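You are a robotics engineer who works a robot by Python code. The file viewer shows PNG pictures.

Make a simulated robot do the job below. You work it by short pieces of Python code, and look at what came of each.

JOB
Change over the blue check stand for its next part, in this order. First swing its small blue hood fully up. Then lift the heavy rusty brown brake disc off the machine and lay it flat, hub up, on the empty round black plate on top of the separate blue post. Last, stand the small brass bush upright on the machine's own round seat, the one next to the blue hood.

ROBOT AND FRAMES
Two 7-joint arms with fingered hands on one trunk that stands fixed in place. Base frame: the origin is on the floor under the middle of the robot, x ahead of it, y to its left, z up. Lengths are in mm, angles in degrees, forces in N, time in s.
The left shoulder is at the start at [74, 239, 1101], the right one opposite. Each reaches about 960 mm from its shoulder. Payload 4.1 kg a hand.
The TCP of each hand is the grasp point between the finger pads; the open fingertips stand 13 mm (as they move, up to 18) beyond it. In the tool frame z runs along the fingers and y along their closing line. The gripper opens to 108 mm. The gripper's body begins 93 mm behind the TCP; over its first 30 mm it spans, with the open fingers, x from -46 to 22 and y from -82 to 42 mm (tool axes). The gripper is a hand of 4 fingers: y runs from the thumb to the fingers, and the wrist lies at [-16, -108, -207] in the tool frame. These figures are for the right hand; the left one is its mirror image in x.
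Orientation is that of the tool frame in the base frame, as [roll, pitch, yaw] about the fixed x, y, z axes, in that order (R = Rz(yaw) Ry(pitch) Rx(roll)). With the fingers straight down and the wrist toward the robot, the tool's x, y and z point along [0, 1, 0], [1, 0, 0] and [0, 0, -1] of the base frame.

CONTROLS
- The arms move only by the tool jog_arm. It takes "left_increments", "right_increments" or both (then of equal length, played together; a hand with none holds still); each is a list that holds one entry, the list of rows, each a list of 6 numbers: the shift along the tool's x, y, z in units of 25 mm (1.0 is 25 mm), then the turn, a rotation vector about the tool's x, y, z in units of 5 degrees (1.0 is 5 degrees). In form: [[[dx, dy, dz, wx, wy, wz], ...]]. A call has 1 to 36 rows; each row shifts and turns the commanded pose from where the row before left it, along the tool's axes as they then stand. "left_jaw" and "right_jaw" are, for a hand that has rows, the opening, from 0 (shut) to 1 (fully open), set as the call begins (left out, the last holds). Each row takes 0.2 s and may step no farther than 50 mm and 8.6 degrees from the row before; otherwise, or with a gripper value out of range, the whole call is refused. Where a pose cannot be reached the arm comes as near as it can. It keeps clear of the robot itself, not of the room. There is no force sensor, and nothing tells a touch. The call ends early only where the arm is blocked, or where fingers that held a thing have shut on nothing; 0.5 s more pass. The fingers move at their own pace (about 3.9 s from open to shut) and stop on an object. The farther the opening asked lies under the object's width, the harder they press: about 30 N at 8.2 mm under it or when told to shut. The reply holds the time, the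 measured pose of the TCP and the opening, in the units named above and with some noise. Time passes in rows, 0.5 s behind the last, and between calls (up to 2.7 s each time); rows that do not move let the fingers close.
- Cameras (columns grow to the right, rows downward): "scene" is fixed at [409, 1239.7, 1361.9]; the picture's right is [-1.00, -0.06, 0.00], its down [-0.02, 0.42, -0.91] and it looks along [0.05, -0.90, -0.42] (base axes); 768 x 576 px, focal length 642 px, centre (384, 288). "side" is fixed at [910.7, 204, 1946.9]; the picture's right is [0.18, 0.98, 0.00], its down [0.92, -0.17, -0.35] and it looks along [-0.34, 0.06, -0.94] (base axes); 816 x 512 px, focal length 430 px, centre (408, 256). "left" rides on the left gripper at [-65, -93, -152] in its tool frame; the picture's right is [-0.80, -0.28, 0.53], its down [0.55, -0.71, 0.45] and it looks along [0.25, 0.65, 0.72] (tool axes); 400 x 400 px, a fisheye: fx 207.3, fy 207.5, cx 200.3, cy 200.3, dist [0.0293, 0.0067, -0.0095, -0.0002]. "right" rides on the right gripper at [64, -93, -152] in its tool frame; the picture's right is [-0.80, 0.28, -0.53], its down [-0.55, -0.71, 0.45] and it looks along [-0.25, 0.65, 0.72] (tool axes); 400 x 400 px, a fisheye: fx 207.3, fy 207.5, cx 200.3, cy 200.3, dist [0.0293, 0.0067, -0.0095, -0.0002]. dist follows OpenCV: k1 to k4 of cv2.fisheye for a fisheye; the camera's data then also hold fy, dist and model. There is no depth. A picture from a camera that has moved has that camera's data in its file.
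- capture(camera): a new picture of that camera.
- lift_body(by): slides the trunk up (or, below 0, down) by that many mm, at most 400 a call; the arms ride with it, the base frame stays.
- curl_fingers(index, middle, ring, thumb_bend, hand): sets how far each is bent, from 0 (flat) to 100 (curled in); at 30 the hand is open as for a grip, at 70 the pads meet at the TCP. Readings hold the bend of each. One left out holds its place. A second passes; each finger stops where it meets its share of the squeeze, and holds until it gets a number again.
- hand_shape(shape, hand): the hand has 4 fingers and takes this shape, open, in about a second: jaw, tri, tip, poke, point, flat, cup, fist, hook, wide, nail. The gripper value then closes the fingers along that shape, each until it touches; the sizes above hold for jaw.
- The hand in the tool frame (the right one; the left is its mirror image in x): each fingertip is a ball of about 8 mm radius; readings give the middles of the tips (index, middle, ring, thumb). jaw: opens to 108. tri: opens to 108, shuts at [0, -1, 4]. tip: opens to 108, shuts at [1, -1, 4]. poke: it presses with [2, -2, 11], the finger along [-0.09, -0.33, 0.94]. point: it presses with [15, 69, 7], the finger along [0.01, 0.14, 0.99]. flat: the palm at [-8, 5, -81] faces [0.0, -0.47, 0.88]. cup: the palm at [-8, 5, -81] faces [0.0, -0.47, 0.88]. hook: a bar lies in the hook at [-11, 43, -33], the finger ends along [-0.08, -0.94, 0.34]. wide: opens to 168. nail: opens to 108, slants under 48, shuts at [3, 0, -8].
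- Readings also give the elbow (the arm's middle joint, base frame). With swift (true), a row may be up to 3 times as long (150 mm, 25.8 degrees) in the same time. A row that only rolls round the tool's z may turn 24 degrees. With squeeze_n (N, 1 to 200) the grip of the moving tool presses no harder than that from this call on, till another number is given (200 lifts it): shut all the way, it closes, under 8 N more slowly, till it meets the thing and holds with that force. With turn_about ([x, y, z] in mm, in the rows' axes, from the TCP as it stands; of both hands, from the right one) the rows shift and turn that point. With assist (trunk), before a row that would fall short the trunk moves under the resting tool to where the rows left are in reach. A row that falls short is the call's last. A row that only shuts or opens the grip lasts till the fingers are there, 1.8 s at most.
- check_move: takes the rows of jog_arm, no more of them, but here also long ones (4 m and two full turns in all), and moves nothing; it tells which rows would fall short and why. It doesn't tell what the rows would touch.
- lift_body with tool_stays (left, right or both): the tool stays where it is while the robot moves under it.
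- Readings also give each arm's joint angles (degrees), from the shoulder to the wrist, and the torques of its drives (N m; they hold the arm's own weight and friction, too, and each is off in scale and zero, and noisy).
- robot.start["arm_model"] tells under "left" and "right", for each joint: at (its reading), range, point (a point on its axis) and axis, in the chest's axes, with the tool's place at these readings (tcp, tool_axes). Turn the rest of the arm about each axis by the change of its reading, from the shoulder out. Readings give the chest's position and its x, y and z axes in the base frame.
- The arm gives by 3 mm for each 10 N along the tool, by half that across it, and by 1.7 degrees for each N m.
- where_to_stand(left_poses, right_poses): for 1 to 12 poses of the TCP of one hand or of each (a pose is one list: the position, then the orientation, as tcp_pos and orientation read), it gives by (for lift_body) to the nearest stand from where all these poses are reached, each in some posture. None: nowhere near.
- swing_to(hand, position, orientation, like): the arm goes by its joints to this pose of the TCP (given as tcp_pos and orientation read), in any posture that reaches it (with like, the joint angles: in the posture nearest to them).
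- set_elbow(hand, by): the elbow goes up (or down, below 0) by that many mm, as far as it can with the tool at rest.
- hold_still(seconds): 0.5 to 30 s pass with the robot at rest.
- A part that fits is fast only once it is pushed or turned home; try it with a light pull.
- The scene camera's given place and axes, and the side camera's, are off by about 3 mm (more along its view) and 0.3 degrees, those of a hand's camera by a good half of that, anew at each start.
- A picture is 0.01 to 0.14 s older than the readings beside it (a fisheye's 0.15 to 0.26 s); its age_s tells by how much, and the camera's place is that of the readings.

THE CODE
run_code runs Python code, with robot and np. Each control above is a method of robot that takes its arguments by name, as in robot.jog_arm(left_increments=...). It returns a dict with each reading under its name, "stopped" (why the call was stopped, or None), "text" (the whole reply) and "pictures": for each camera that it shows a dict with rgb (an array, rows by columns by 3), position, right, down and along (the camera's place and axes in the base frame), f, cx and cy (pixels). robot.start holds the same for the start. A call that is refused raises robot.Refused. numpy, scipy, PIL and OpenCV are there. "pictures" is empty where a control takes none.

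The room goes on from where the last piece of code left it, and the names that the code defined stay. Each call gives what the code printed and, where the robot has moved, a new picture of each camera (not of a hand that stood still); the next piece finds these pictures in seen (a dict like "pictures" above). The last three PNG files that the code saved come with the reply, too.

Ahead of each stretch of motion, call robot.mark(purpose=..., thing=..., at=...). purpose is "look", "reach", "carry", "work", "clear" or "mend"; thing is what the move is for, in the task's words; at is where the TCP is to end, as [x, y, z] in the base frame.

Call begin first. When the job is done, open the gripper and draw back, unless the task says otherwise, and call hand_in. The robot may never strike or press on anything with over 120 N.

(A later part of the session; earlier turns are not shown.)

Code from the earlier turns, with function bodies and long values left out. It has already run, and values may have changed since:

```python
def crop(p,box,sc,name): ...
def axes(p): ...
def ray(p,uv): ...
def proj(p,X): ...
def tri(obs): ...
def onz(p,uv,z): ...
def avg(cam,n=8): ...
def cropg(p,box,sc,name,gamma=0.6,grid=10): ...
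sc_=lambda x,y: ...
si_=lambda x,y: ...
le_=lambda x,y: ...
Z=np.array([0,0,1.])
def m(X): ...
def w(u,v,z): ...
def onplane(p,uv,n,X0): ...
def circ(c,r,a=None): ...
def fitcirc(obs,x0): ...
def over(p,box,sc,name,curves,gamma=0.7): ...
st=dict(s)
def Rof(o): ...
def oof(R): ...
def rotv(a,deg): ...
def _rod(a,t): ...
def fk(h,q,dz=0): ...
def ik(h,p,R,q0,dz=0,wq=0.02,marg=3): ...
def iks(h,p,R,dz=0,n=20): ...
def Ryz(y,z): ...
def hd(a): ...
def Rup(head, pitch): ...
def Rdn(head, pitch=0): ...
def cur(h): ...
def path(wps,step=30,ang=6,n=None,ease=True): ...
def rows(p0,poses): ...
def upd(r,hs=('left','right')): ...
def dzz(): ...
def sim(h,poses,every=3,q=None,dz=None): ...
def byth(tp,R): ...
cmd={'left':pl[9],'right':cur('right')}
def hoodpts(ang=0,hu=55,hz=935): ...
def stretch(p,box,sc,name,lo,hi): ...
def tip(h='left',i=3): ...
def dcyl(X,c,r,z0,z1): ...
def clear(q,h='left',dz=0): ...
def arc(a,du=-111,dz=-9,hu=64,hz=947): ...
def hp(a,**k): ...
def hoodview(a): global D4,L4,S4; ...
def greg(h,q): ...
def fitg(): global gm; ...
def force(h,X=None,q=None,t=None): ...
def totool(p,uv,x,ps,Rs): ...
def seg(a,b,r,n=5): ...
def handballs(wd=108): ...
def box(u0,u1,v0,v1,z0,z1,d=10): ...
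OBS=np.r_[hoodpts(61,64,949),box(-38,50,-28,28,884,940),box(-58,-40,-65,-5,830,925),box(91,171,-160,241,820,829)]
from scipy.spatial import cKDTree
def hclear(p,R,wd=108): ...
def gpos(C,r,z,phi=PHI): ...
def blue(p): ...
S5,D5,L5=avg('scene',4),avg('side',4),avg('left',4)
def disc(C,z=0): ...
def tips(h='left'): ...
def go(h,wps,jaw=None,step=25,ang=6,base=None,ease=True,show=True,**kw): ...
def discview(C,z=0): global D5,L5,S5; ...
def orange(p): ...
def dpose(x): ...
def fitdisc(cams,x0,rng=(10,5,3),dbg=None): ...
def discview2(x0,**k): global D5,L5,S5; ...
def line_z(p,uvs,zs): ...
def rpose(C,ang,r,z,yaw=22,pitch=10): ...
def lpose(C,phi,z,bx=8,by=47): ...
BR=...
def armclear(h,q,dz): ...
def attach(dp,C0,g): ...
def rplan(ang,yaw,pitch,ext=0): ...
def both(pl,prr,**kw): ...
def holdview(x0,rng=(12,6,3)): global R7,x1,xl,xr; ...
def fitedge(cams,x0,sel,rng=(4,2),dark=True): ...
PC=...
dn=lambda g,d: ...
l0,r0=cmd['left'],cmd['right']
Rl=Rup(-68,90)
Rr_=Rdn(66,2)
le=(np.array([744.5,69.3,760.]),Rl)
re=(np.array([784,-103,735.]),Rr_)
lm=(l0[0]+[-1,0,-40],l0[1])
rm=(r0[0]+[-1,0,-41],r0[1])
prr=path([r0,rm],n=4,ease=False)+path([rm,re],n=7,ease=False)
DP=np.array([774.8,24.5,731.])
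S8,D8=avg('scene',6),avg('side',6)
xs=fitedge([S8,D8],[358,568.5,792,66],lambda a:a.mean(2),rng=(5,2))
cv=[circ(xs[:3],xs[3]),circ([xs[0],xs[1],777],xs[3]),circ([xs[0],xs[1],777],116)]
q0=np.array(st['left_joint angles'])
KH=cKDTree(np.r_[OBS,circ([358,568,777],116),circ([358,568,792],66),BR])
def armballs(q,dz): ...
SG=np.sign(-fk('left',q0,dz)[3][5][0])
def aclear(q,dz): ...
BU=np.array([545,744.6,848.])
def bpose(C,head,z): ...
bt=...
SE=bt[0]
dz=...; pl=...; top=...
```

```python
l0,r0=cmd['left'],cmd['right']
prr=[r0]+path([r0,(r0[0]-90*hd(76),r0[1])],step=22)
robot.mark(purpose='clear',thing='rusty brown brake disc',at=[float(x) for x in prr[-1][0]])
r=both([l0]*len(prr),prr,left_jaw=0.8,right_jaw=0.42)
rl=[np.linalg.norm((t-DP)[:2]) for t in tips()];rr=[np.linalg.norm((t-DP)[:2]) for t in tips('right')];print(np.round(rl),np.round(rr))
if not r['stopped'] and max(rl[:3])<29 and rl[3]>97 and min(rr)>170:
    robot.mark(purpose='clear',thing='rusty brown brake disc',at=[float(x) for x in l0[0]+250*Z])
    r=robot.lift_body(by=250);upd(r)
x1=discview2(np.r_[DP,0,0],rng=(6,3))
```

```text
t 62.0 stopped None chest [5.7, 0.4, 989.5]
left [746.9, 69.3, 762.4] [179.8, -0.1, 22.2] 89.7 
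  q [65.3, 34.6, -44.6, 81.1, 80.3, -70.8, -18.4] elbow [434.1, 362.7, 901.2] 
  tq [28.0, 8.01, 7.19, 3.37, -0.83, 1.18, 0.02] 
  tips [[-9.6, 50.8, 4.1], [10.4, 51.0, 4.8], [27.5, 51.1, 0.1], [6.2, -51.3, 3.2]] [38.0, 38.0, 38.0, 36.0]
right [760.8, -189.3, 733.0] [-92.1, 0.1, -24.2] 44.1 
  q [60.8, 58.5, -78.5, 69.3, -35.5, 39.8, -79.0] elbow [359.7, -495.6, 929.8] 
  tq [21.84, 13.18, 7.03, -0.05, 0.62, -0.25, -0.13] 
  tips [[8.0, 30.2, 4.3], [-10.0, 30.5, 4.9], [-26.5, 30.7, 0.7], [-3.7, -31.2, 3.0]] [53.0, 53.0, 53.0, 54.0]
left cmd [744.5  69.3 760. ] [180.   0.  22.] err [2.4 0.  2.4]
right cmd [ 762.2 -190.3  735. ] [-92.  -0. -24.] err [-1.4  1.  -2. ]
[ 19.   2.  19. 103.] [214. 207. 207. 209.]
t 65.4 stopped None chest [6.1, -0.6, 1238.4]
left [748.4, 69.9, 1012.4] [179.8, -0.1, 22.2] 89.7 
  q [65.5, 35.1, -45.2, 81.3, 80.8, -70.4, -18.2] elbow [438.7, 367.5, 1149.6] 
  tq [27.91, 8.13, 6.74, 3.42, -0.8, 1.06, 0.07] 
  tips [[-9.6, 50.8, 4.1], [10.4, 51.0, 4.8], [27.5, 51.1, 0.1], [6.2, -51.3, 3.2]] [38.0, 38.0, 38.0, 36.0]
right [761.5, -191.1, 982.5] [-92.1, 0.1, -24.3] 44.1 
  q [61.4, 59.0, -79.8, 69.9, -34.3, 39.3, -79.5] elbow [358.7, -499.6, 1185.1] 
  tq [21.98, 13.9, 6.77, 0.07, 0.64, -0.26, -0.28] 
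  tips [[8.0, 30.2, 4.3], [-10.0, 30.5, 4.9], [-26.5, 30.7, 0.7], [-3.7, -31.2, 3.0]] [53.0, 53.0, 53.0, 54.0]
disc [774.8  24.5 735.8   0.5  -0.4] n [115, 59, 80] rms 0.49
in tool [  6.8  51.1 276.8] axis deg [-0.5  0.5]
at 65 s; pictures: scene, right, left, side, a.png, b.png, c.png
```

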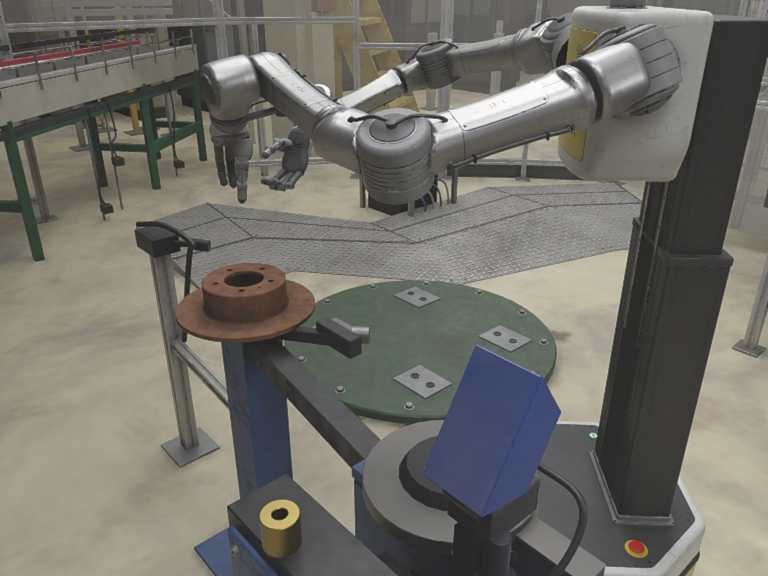

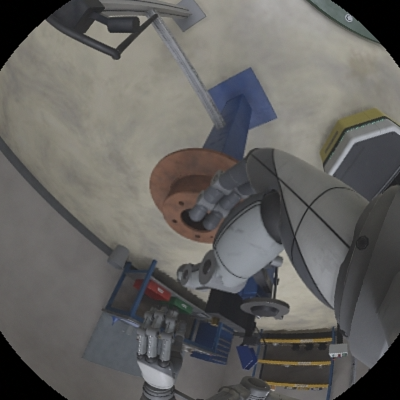

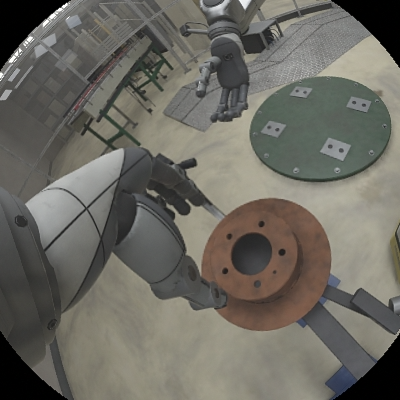

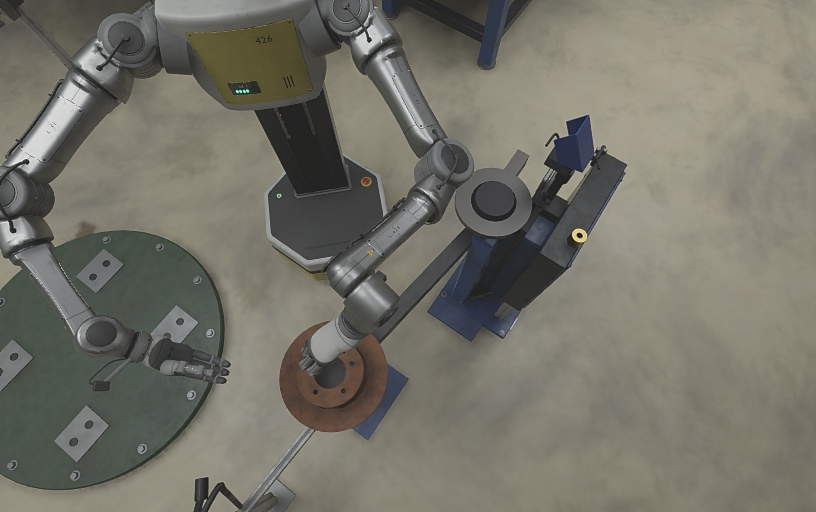

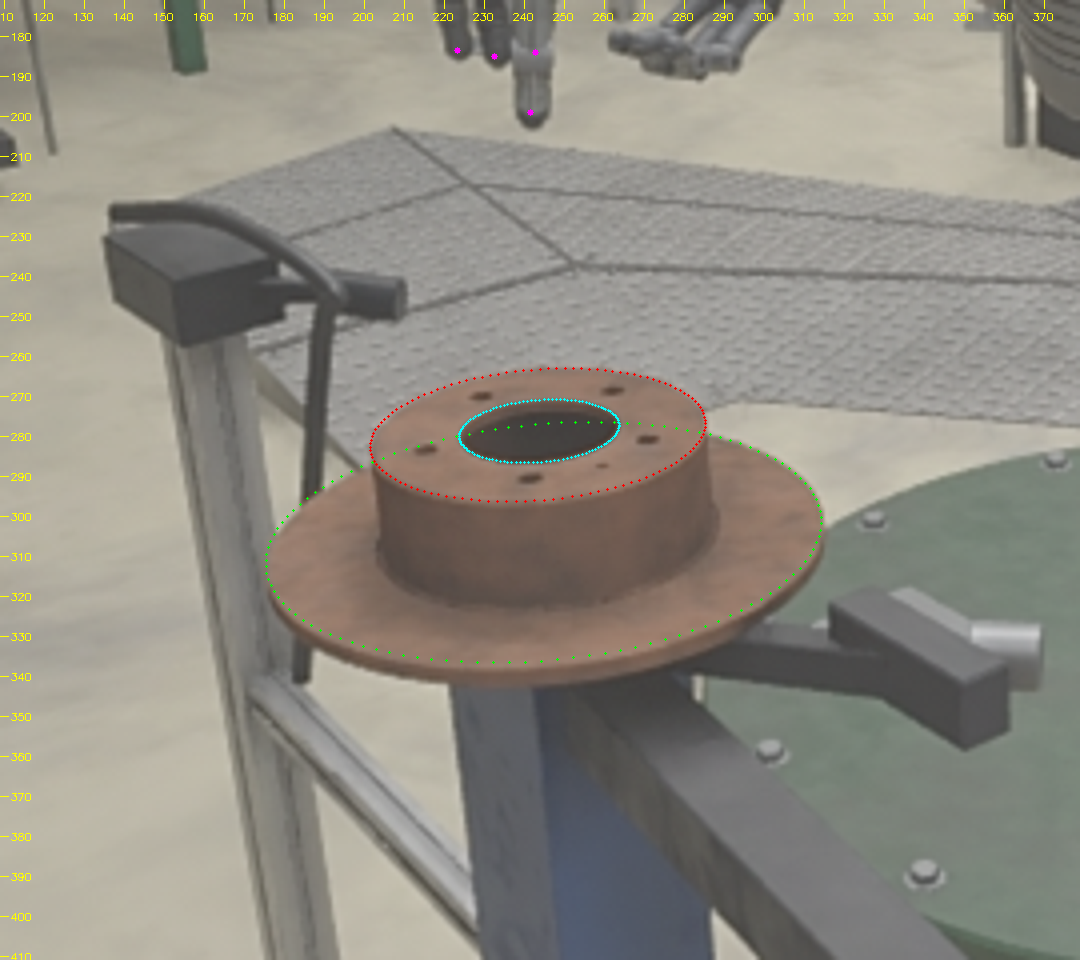

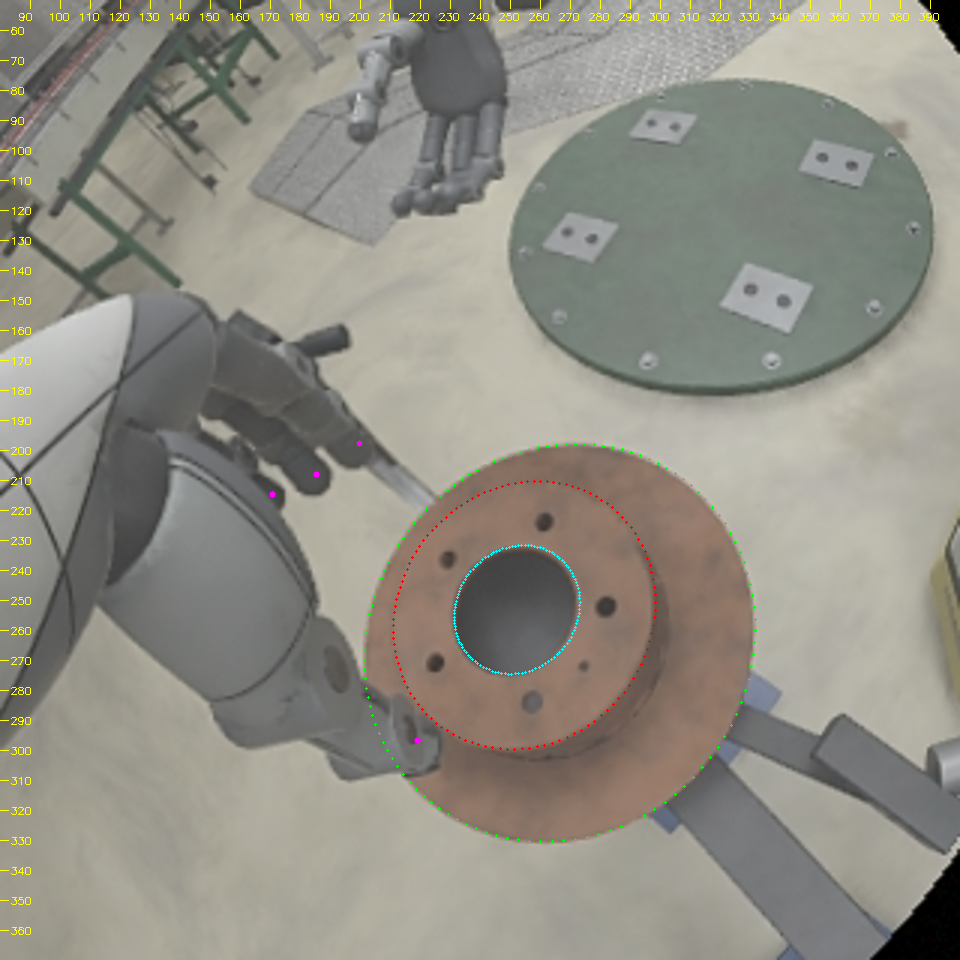

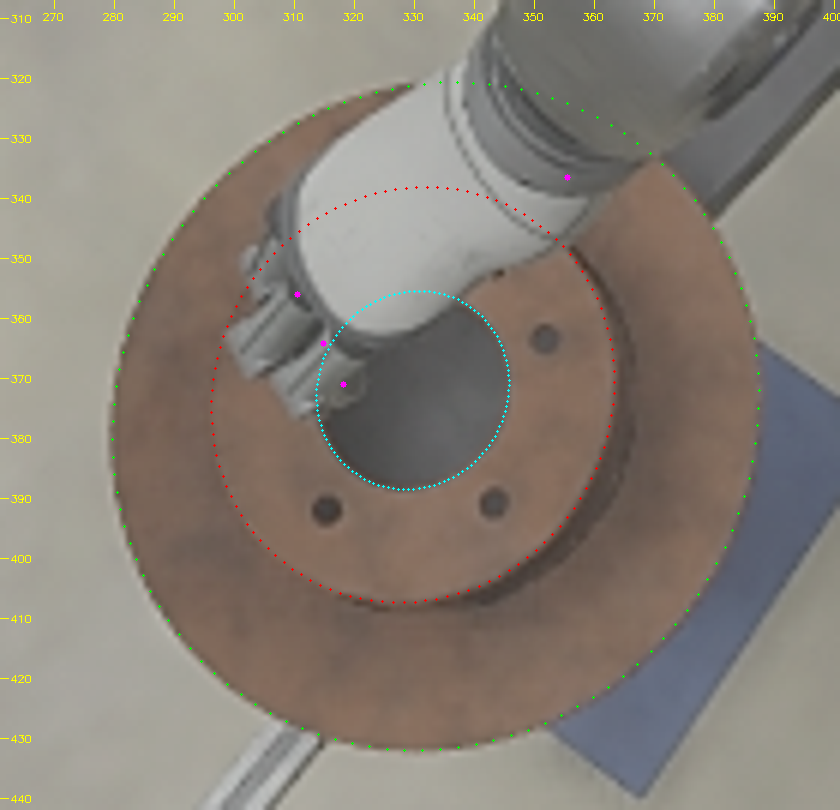

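```python
def bpose(C,head,z): R=Rup(head,90);return np.r_[C[:2],z]-1.5*R[:,0],R
p0=cur('left')
pl=path([p0,bpose([690,300],-68+143*.45,1002),bpose([595,610],63,972),bpose(BU,75,915)],step=38,ang=7)
ck=robot.check_move(left_increments=[rows(p0,pl+[bpose(BU,75,885),bpose(BU,75,852)])])['text'];print(len(pl),ck[:100])
if 'every row is in reach' in ck:
    robot.mark(purpose='reach',thing='small brass bush',at=[float(x) for x in bpose(BU,75,853)[0]])
    r=robot.hand_shape(shape='tri',hand='left');upd(r,['left'])
    r=robot.jog_arm(left_increments=[rows(p0,pl)],left_jaw=0.68);upd(r,['left']);cmd['left']=pl[-1]
    print(pl[-1][0],aclear(r['left_joint angles'],dzz()))
def bushview(c,zb):
    global S5,D5,L5
    S5,D5,L5=avg('scene',3),avg('side',3),avg('left',4)
    cv=[circ([c[0],c[1],zb],21)[::3],circ([c[0],c[1],zb+40],21)[::3],tips(),hoodpts(61,64,949)]
    a=proj(S5,[c[0],c[1],zb+60])[0].astype(int)
    over(S5,(a[0]-110,a[1]-110,a[0]+110,a[1]+80),4,'a.png',cv)
    over(L5,(120,150,320,350),5,'b.png',cv)
    over(D5,(440,100,660,290),5,'c.png',cv)
bushview(BU,828.6)
```

```text
25 every row is in reach
left fingertips at the last pose, as now bent (base frame): [[568.0, 791.0, 84
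t 66.3 stopped None chest [5.8, -0.5, 1238.5]
left [747.5, 71.0, 1012.1] [179.8, -0.2, 22.2] 105.7 
  q [65.5, 35.1, -45.2, 81.4, 80.8, -70.4, -18.1] elbow [438.7, 367.5, 1149.6] 
  tq [27.81, 7.74, 7.8, 3.61, -0.8, 1.15, -0.1] 
  tips [[-10.7, 59.8, 4.7], [9.9, 60.9, 5.8], [26.9, -7.2, -55.2], [6.6, -60.9, 1.3]] [31.0, 30.0, 93.0, 31.0]
t 72.4 stopped None chest [4.1, 2.3, 1239.8]
left [547.7, 743.8, 915.6] [179.9, 0.1, 164.8] 76.7 
  q [14.3, 72.5, -19.4, 86.1, 36.4, -79.5, 86.7] elbow [159.2, 597.3, 1127.3] 
  tq [13.84, 20.0, 7.71, 2.14, -1.63, 0.44, -0.05] 
  tips [[-8.7, 45.6, 5.3], [8.3, 43.9, 4.4], [27.1, -8.1, -60.6], [5.3, -43.4, 3.2]] [42.0, 43.0, 95.0, 41.0]
[546.4 744.2 915. ] (75, 11)
at 72 s; pictures: scene, left, side, a.png, b.png, c.png
```

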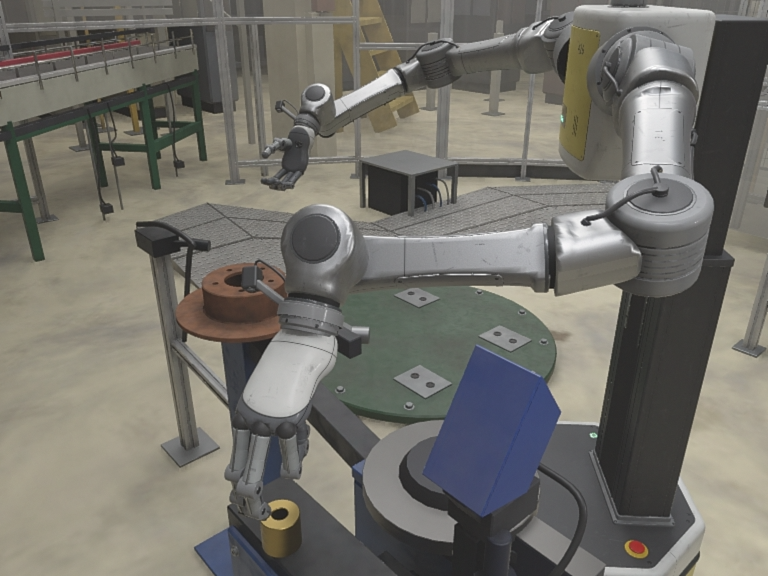

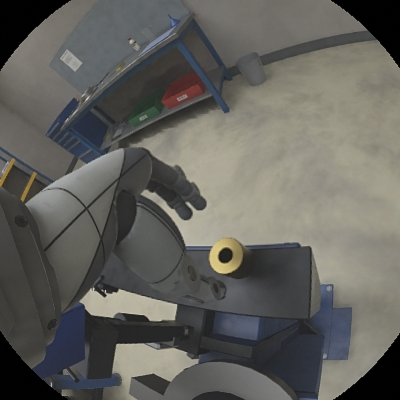

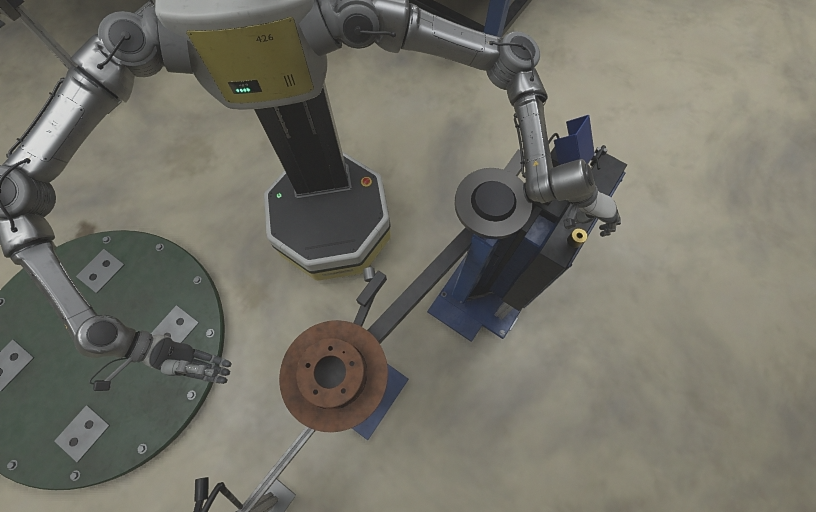

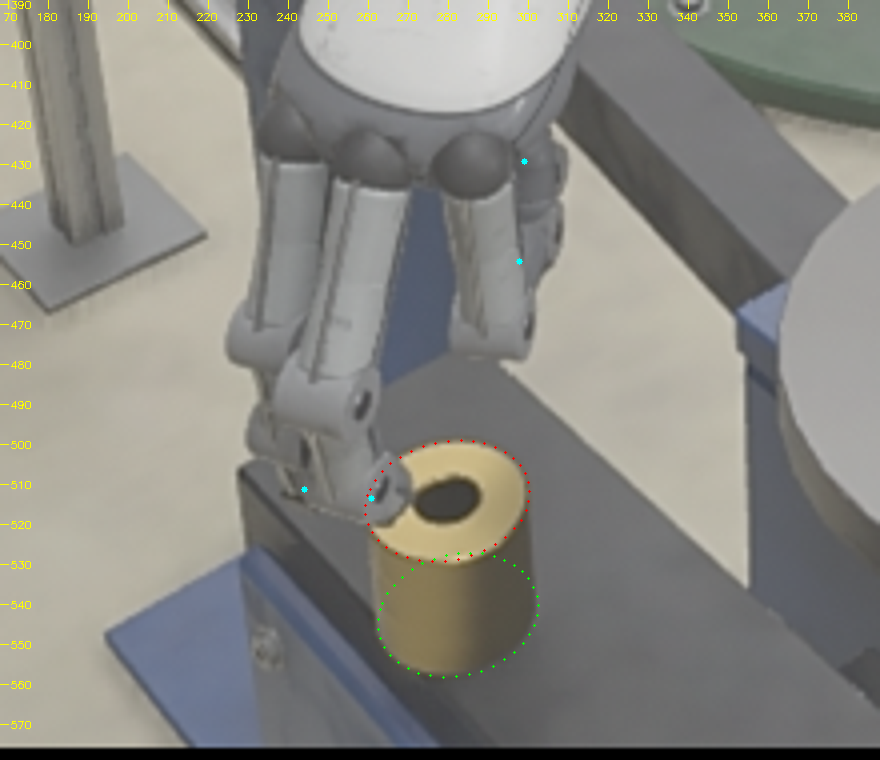

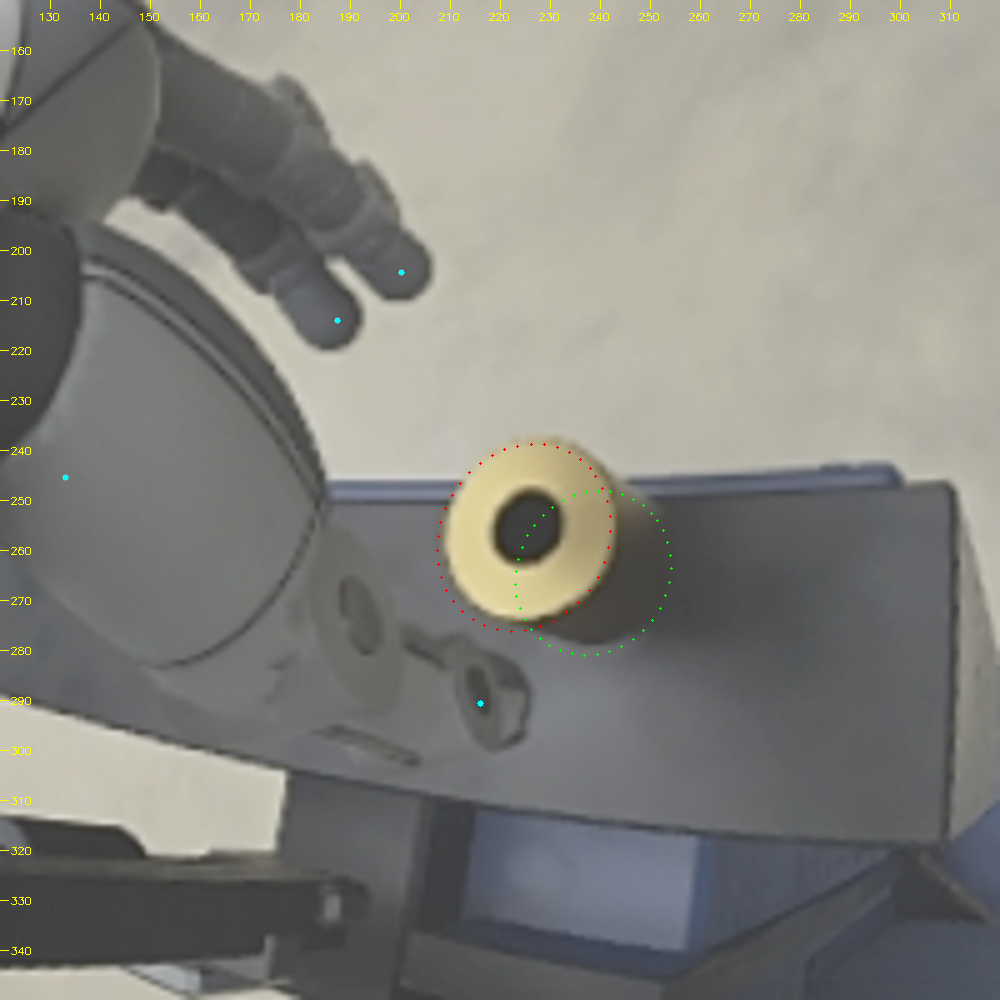

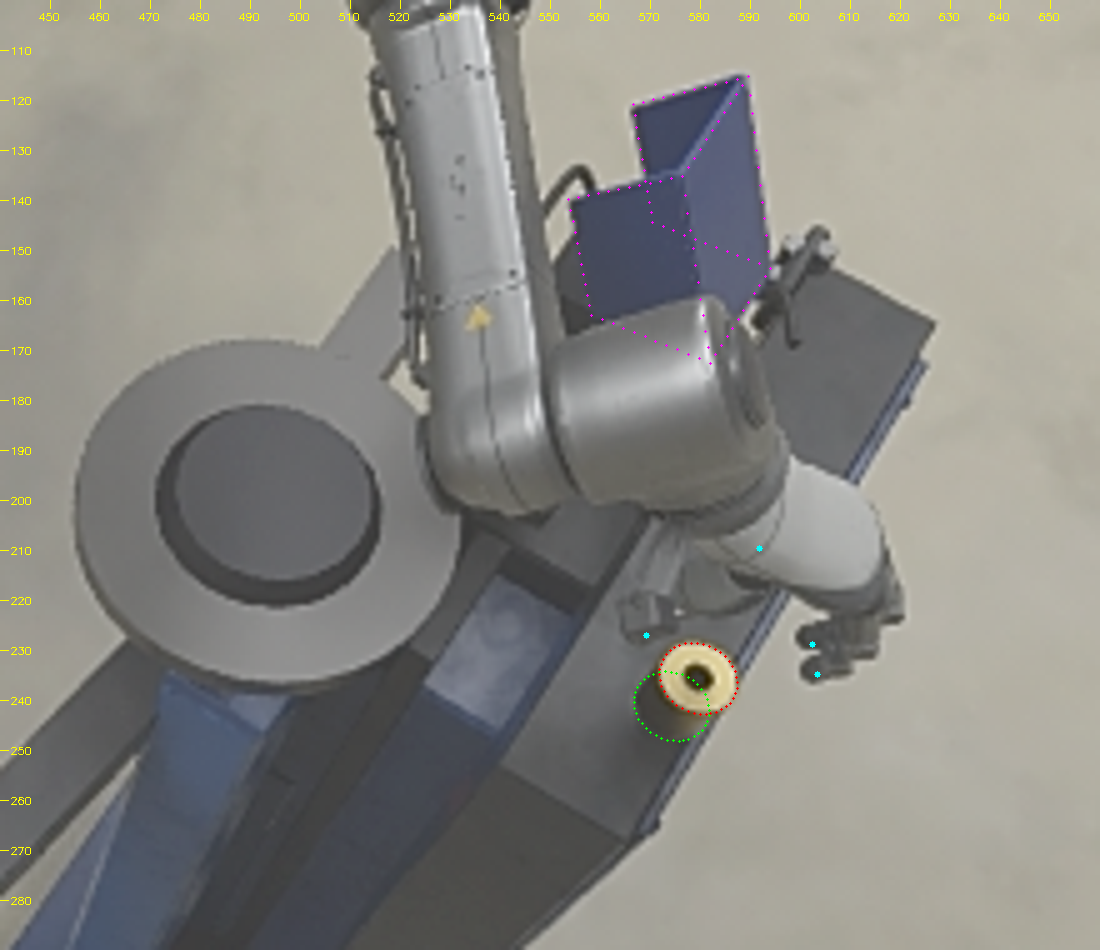

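```python
b2=onz(L5,(226,255.3),867.5);print(b2)
BU=np.r_[0.4*BU[:2]+0.6*b2[:2],848]
gb=bpose(BU,75,854)
robot.mark(purpose='reach',thing='small brass bush',at=[float(x) for x in gb[0]])
r=go('left',[gb],step=18);print(gb[0],aclear(r['left_joint angles'],dzz()))
if not r['stopped'] and np.linalg.norm(gb[0]-r['left_tcp_pos'])<5:
    r=robot.jog_arm(left_increments=[[[0]*6]],left_jaw=0.0,squeeze_n=16);upd(r,['left'])
print(force('left'))
bushview(BU,828.6)
```

```text
[547.7 745.3 867.5]
t 73.9 stopped None chest [4.2, 2.3, 1239.8]
left [546.0, 743.2, 853.2] [-180.0, -0.1, 165.3] 76.7 
  q [14.0, 67.2, -22.2, 80.7, 31.8, -74.9, 87.7] elbow [165.7, 583.0, 1095.2] 
  tq [14.5, 20.6, 7.04, 2.55, -1.8, 0.59, -0.06] 
  tips [[-8.7, 45.6, 5.3], [8.3, 43.9, 4.4], [27.1, -8.1, -60.6], [5.3, -43.4, 3.2]] [42.0, 43.0, 95.0, 41.0]
[548.  744.6 854. ] (57, 11)
t 76.6 stopped None chest [4.2, 2.4, 1239.8]
left [545.9, 744.7, 852.7] [-180.0, -0.1, 165.4] 34.5 
  q [14.0, 67.2, -22.2, 80.5, 31.7, -74.8, 87.8] elbow [165.7, 583.0, 1095.2] 
  tq [15.92, 20.31, 7.82, 2.25, -1.61, 0.63, -0.11] 
  tips [[-9.4, 22.6, 5.4], [8.9, 24.8, 2.5], [26.8, -8.2, -65.7], [2.0, -28.2, 2.6]] [59.0, 59.0, 99.0, 55.0]
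(array([ 1.9, -0.4, -0. ]), [3.77, -0.54, -0.24, 0.03, -0.02, 0.49, -0.19])
at 77 s; pictures: scene, left, side, a.png, b.png, c.png
```

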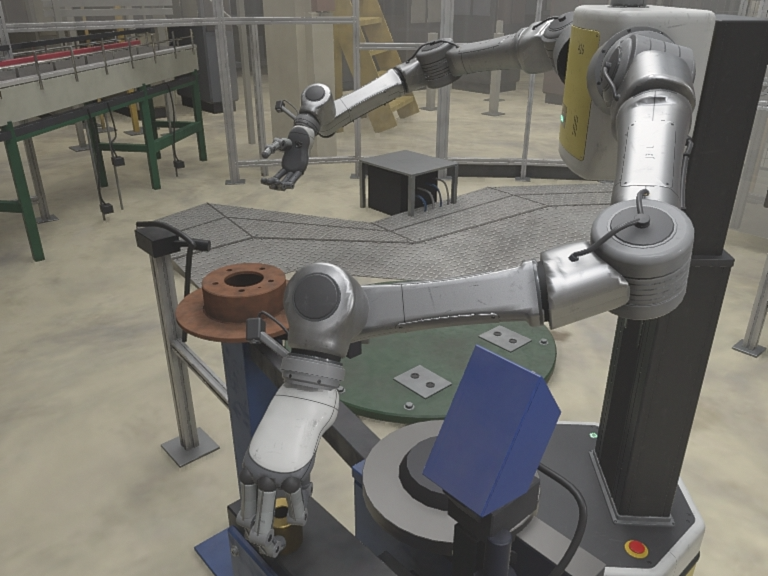

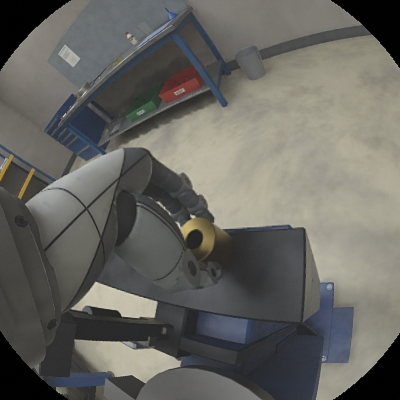

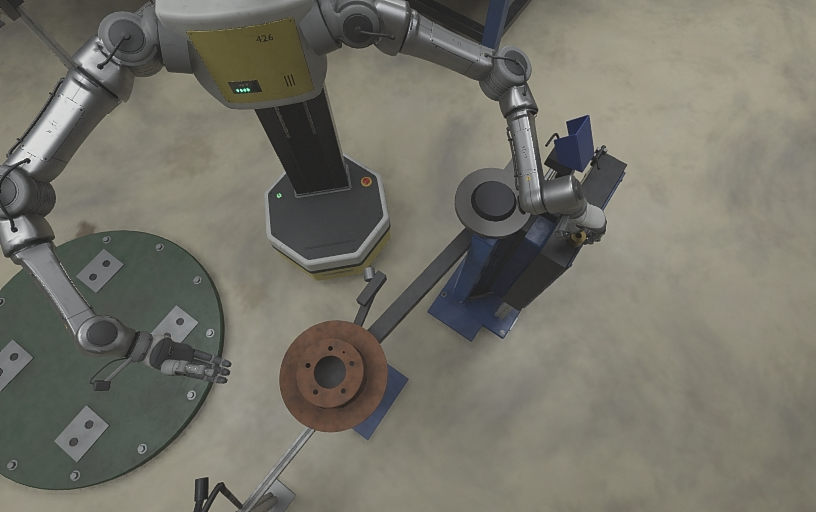

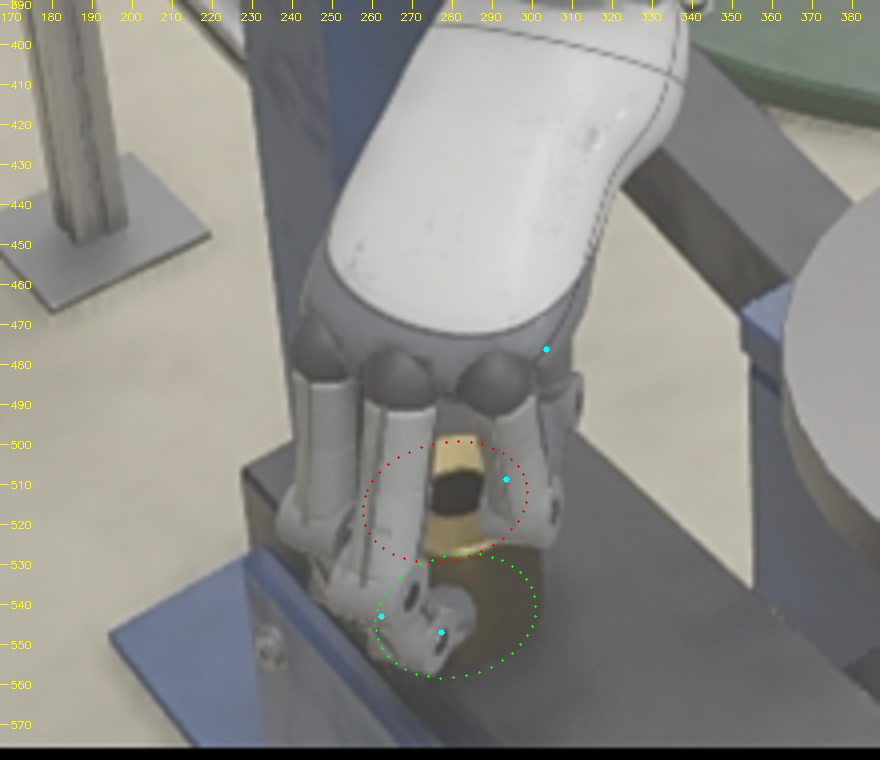

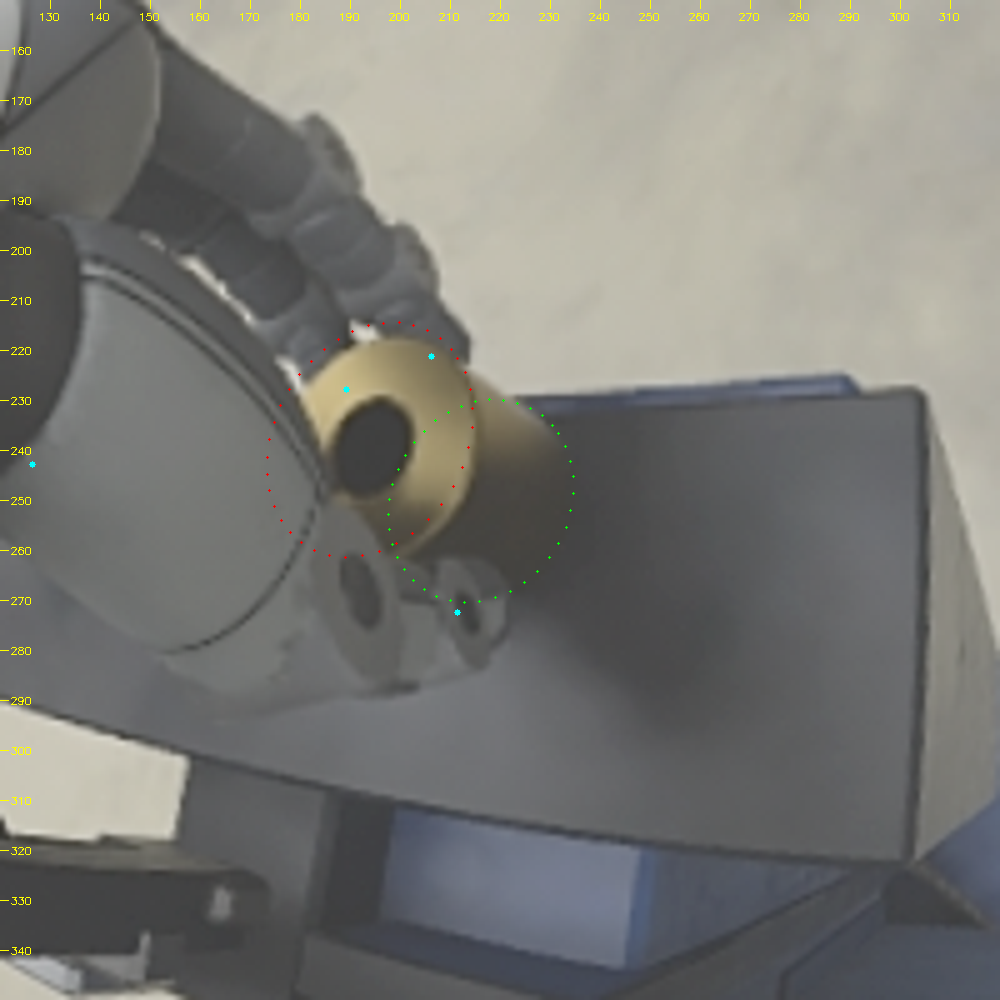

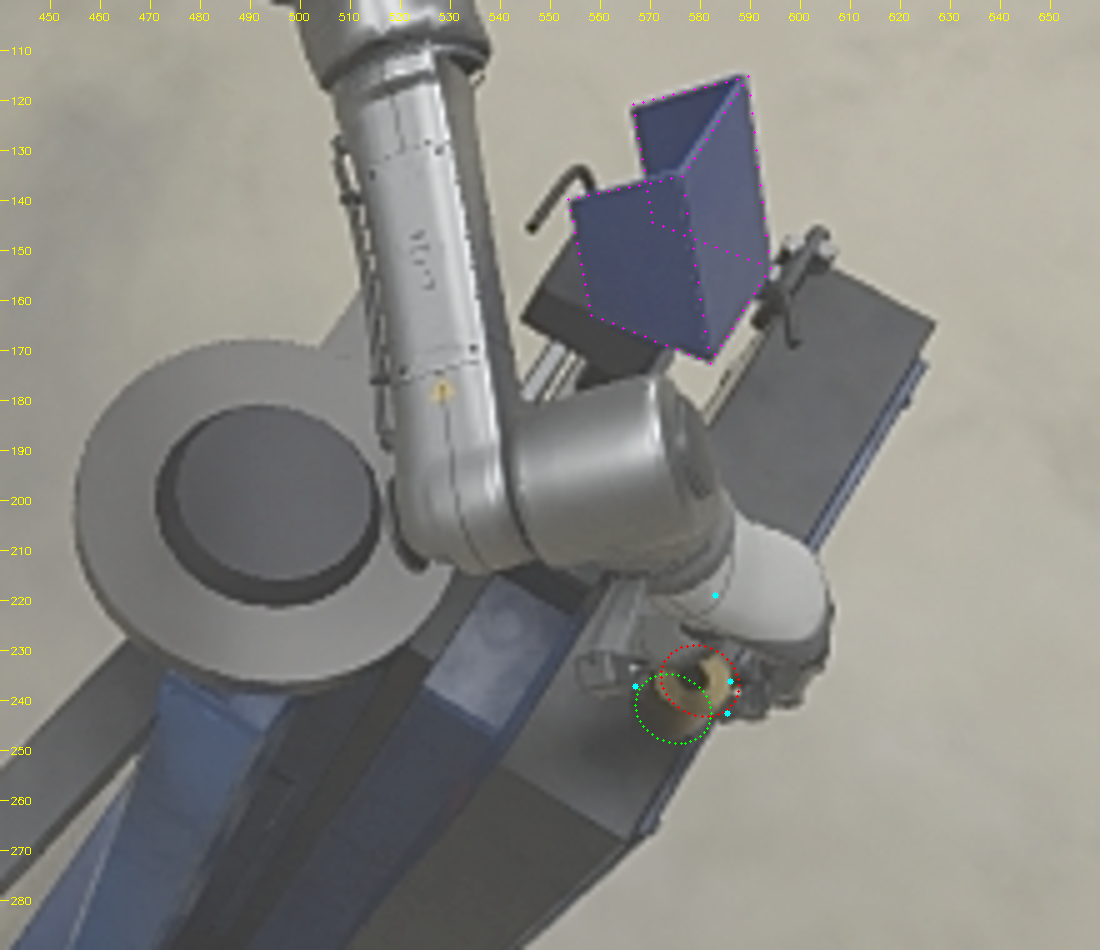

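```python
Lb=L5
Rs_=Rup(62,90)
def spose(z): return np.r_[358.5,568.3,z]-Rs_@[.5,-2,0],Rs_
p0=cur('left')
pl=path([p0,(p0[0]+[-3,-3,28],Rup(75,90)),bpose([450,635],69,886),spose(840)],step=22,ang=6)
ck=robot.check_move(left_increments=[rows(p0,pl+[spose(817)])])['text'];print(len(pl),ck[:60])
print([(m(p)[0].round(),p[2].round()) for p,R in pl])
if 'every row is in reach' in ck:
    robot.mark(purpose='carry',thing='small brass bush',at=[float(x) for x in spose(818)[0]])
    r=robot.jog_arm(left_increments=[rows(p0,pl)]);upd(r,['left']);cmd['left']=pl[-1];print(pl[-1][0],force('left'))
p,R=cur('left');c=p+R@[.5,-2,0]
bushview(c,p[2]-24.5)
over(L5,(120,150,320,350),5,'b.png',[circ(SE[:3],59),circ([358.2,568.3,777],116),circ([c[0],c[1],p[2]+15],21)[::3],circ([c[0],c[1],p[2]-24.5],21)[::3]])
```

```text
16 every row is in reach
left fingertips at the last pose, as n
[(np.float64(154.0), np.float64(862.0)), (np.float64(151.0), np.float64(878.0)), (np.float64(144.0), np.float64(882.0)), (np.float64(130.0), np.float64(883.0)), (np.float64(109.0), np.float64(884.0)), (np.float64(85.0), np.float64(885.0)), (np.float64(60.0), np.float64(886.0)), (np.float64(35.0), np.float64(886.0)), (np.float64(13.0), np.float64(886.0)), (np.float64(-7.0), np.float64(885.0)), (np.float64(-26.0), np.float64(880.0)), (np.float64(-44.0), np.float64(873.0)), (np.float64(-63.0), np.float64(864.0)), (np.float64(-81.0), np.float64(853.0)), (np.float64(-95.0), np.float64(844.0)), (np.float64(-101.0), np.float64(840.0))]
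t 80.3 stopped None chest [3.5, 2.0, 1240.3]
left [359.8, 569.1, 840.8] [-179.9, 0.2, 152.0] 32.3 
  q [-27.9, 72.7, -10.8, 129.4, 16.1, -78.8, 106.4] elbow [-15.1, 601.0, 1132.7] 
  tq [3.69, 16.04, 7.36, 4.72, -2.23, 0.22, 0.0] 
  tips [[-9.4, 22.6, 5.4], [9.1, 23.0, 3.7], [27.3, -4.7, -71.2], [2.0, -28.2, 2.6]] [59.0, 59.0, 100.0, 56.0]
[359.9 569.8 840. ] (array([ 0.7, -1.5,  2.9]), [1.53, 1.26, -0.08, 1.18, -0.65, 0.37, -0.08])
at 80 s; pictures: scene, left, side, a.png, c.png, b.png
```

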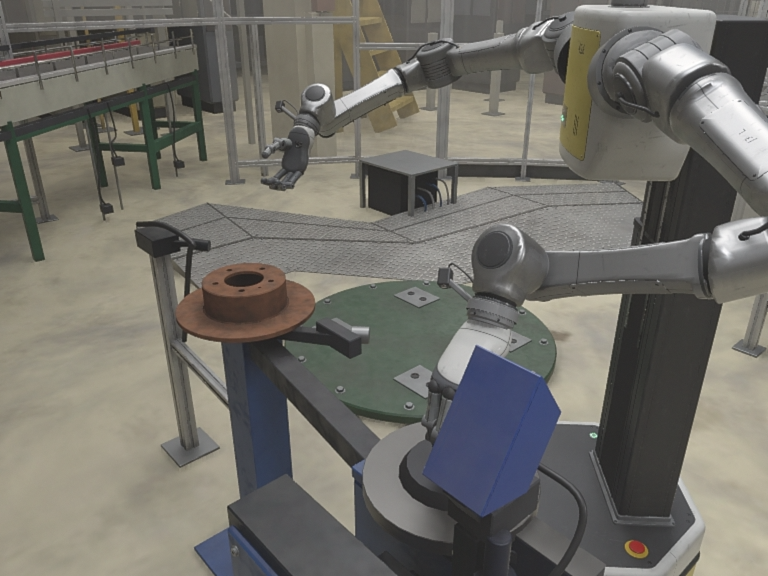

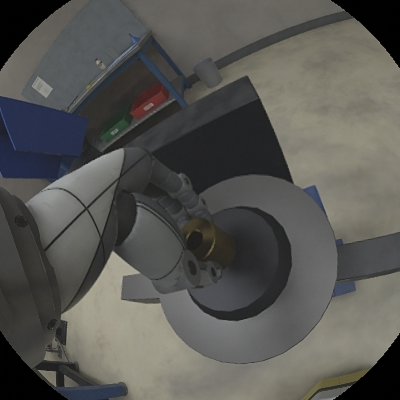

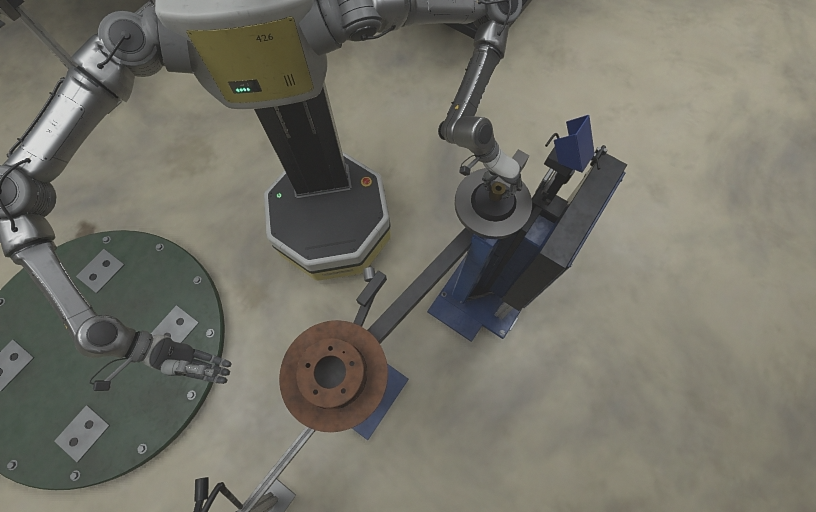

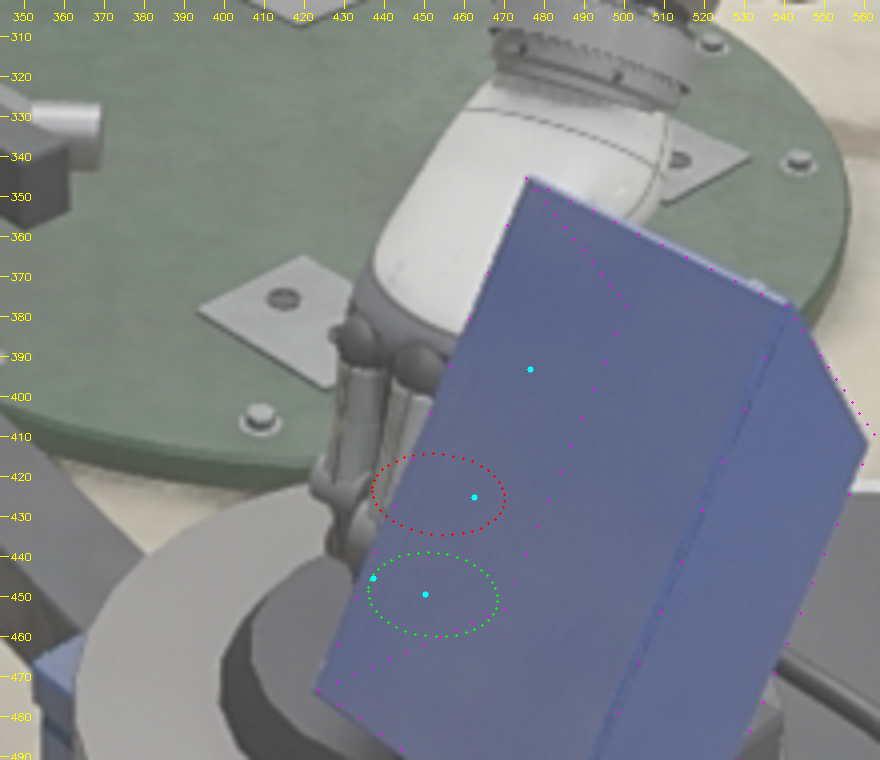

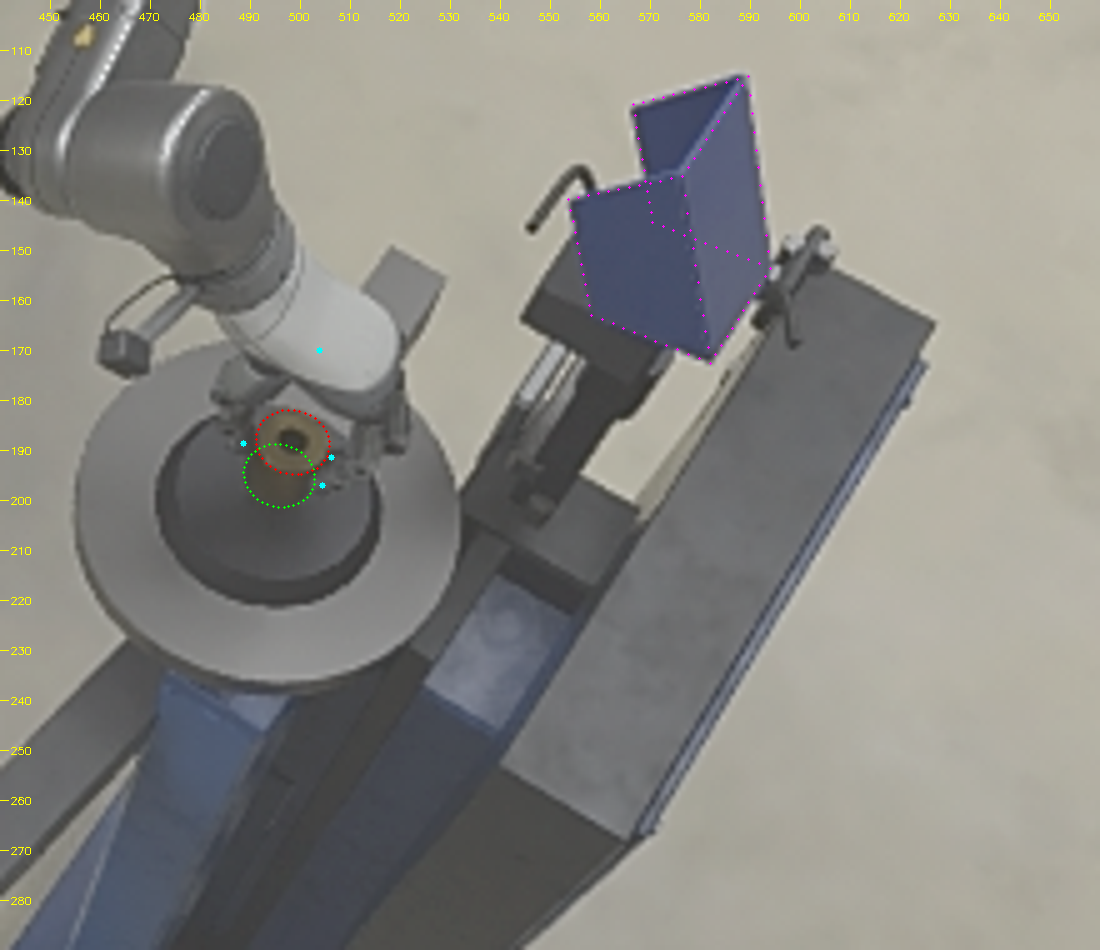

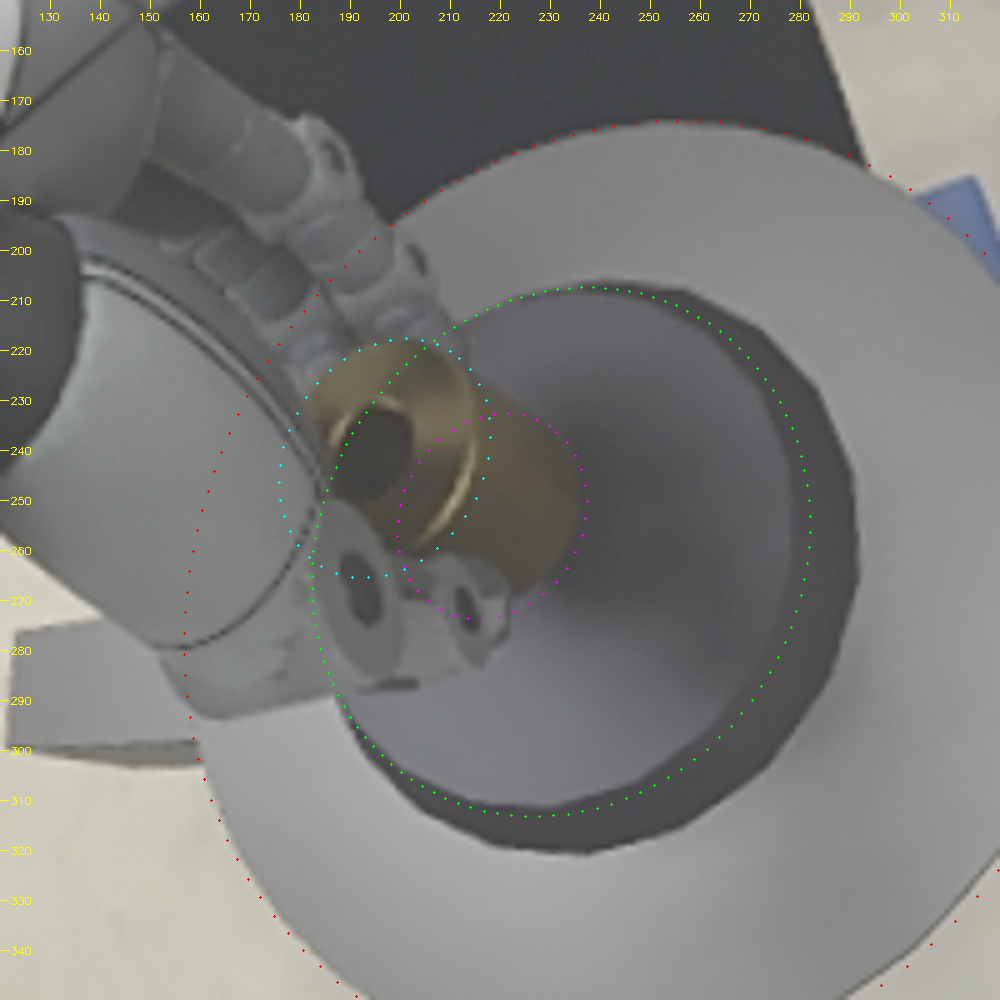

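```python
robot.mark(purpose='carry',thing='small brass bush',at=[float(x) for x in spose(817)[0]])
p0=cur('left');pl=[spose(z) for z in (833,825,820,817,815.5)]
r=robot.jog_arm(left_increments=[rows(p0,pl)]);upd(r,['left']);cmd['left']=pl[-1];print(force('left'))
bushview(SE,794.4)
```

```text
t 81.8 stopped None chest [3.7, -0.5, 1240.4]
left [360.5, 571.4, 818.7] [179.8, -0.1, 151.9] 32.8 
  q [-26.0, 70.2, -14.1, 126.5, 13.0, -77.8, 105.9] elbow [-15.9, 593.8, 1114.4] 
  tq [2.0, 14.31, 4.24, 4.09, -1.06, 0.45, -0.06] 
  tips [[-9.2, 21.8, 5.1], [9.6, 22.7, 3.9], [27.3, -4.7, -71.2], [2.0, -28.2, 2.6]] [59.0, 59.0, 100.0, 56.0]
(array([ 0.7, -2.2, -4.5]), [-0.2, -0.6, -3.09, 0.32, 0.52, 0.6, -0.14])
at 82 s; pictures: scene, left, side, a.png, b.png, c.png
```

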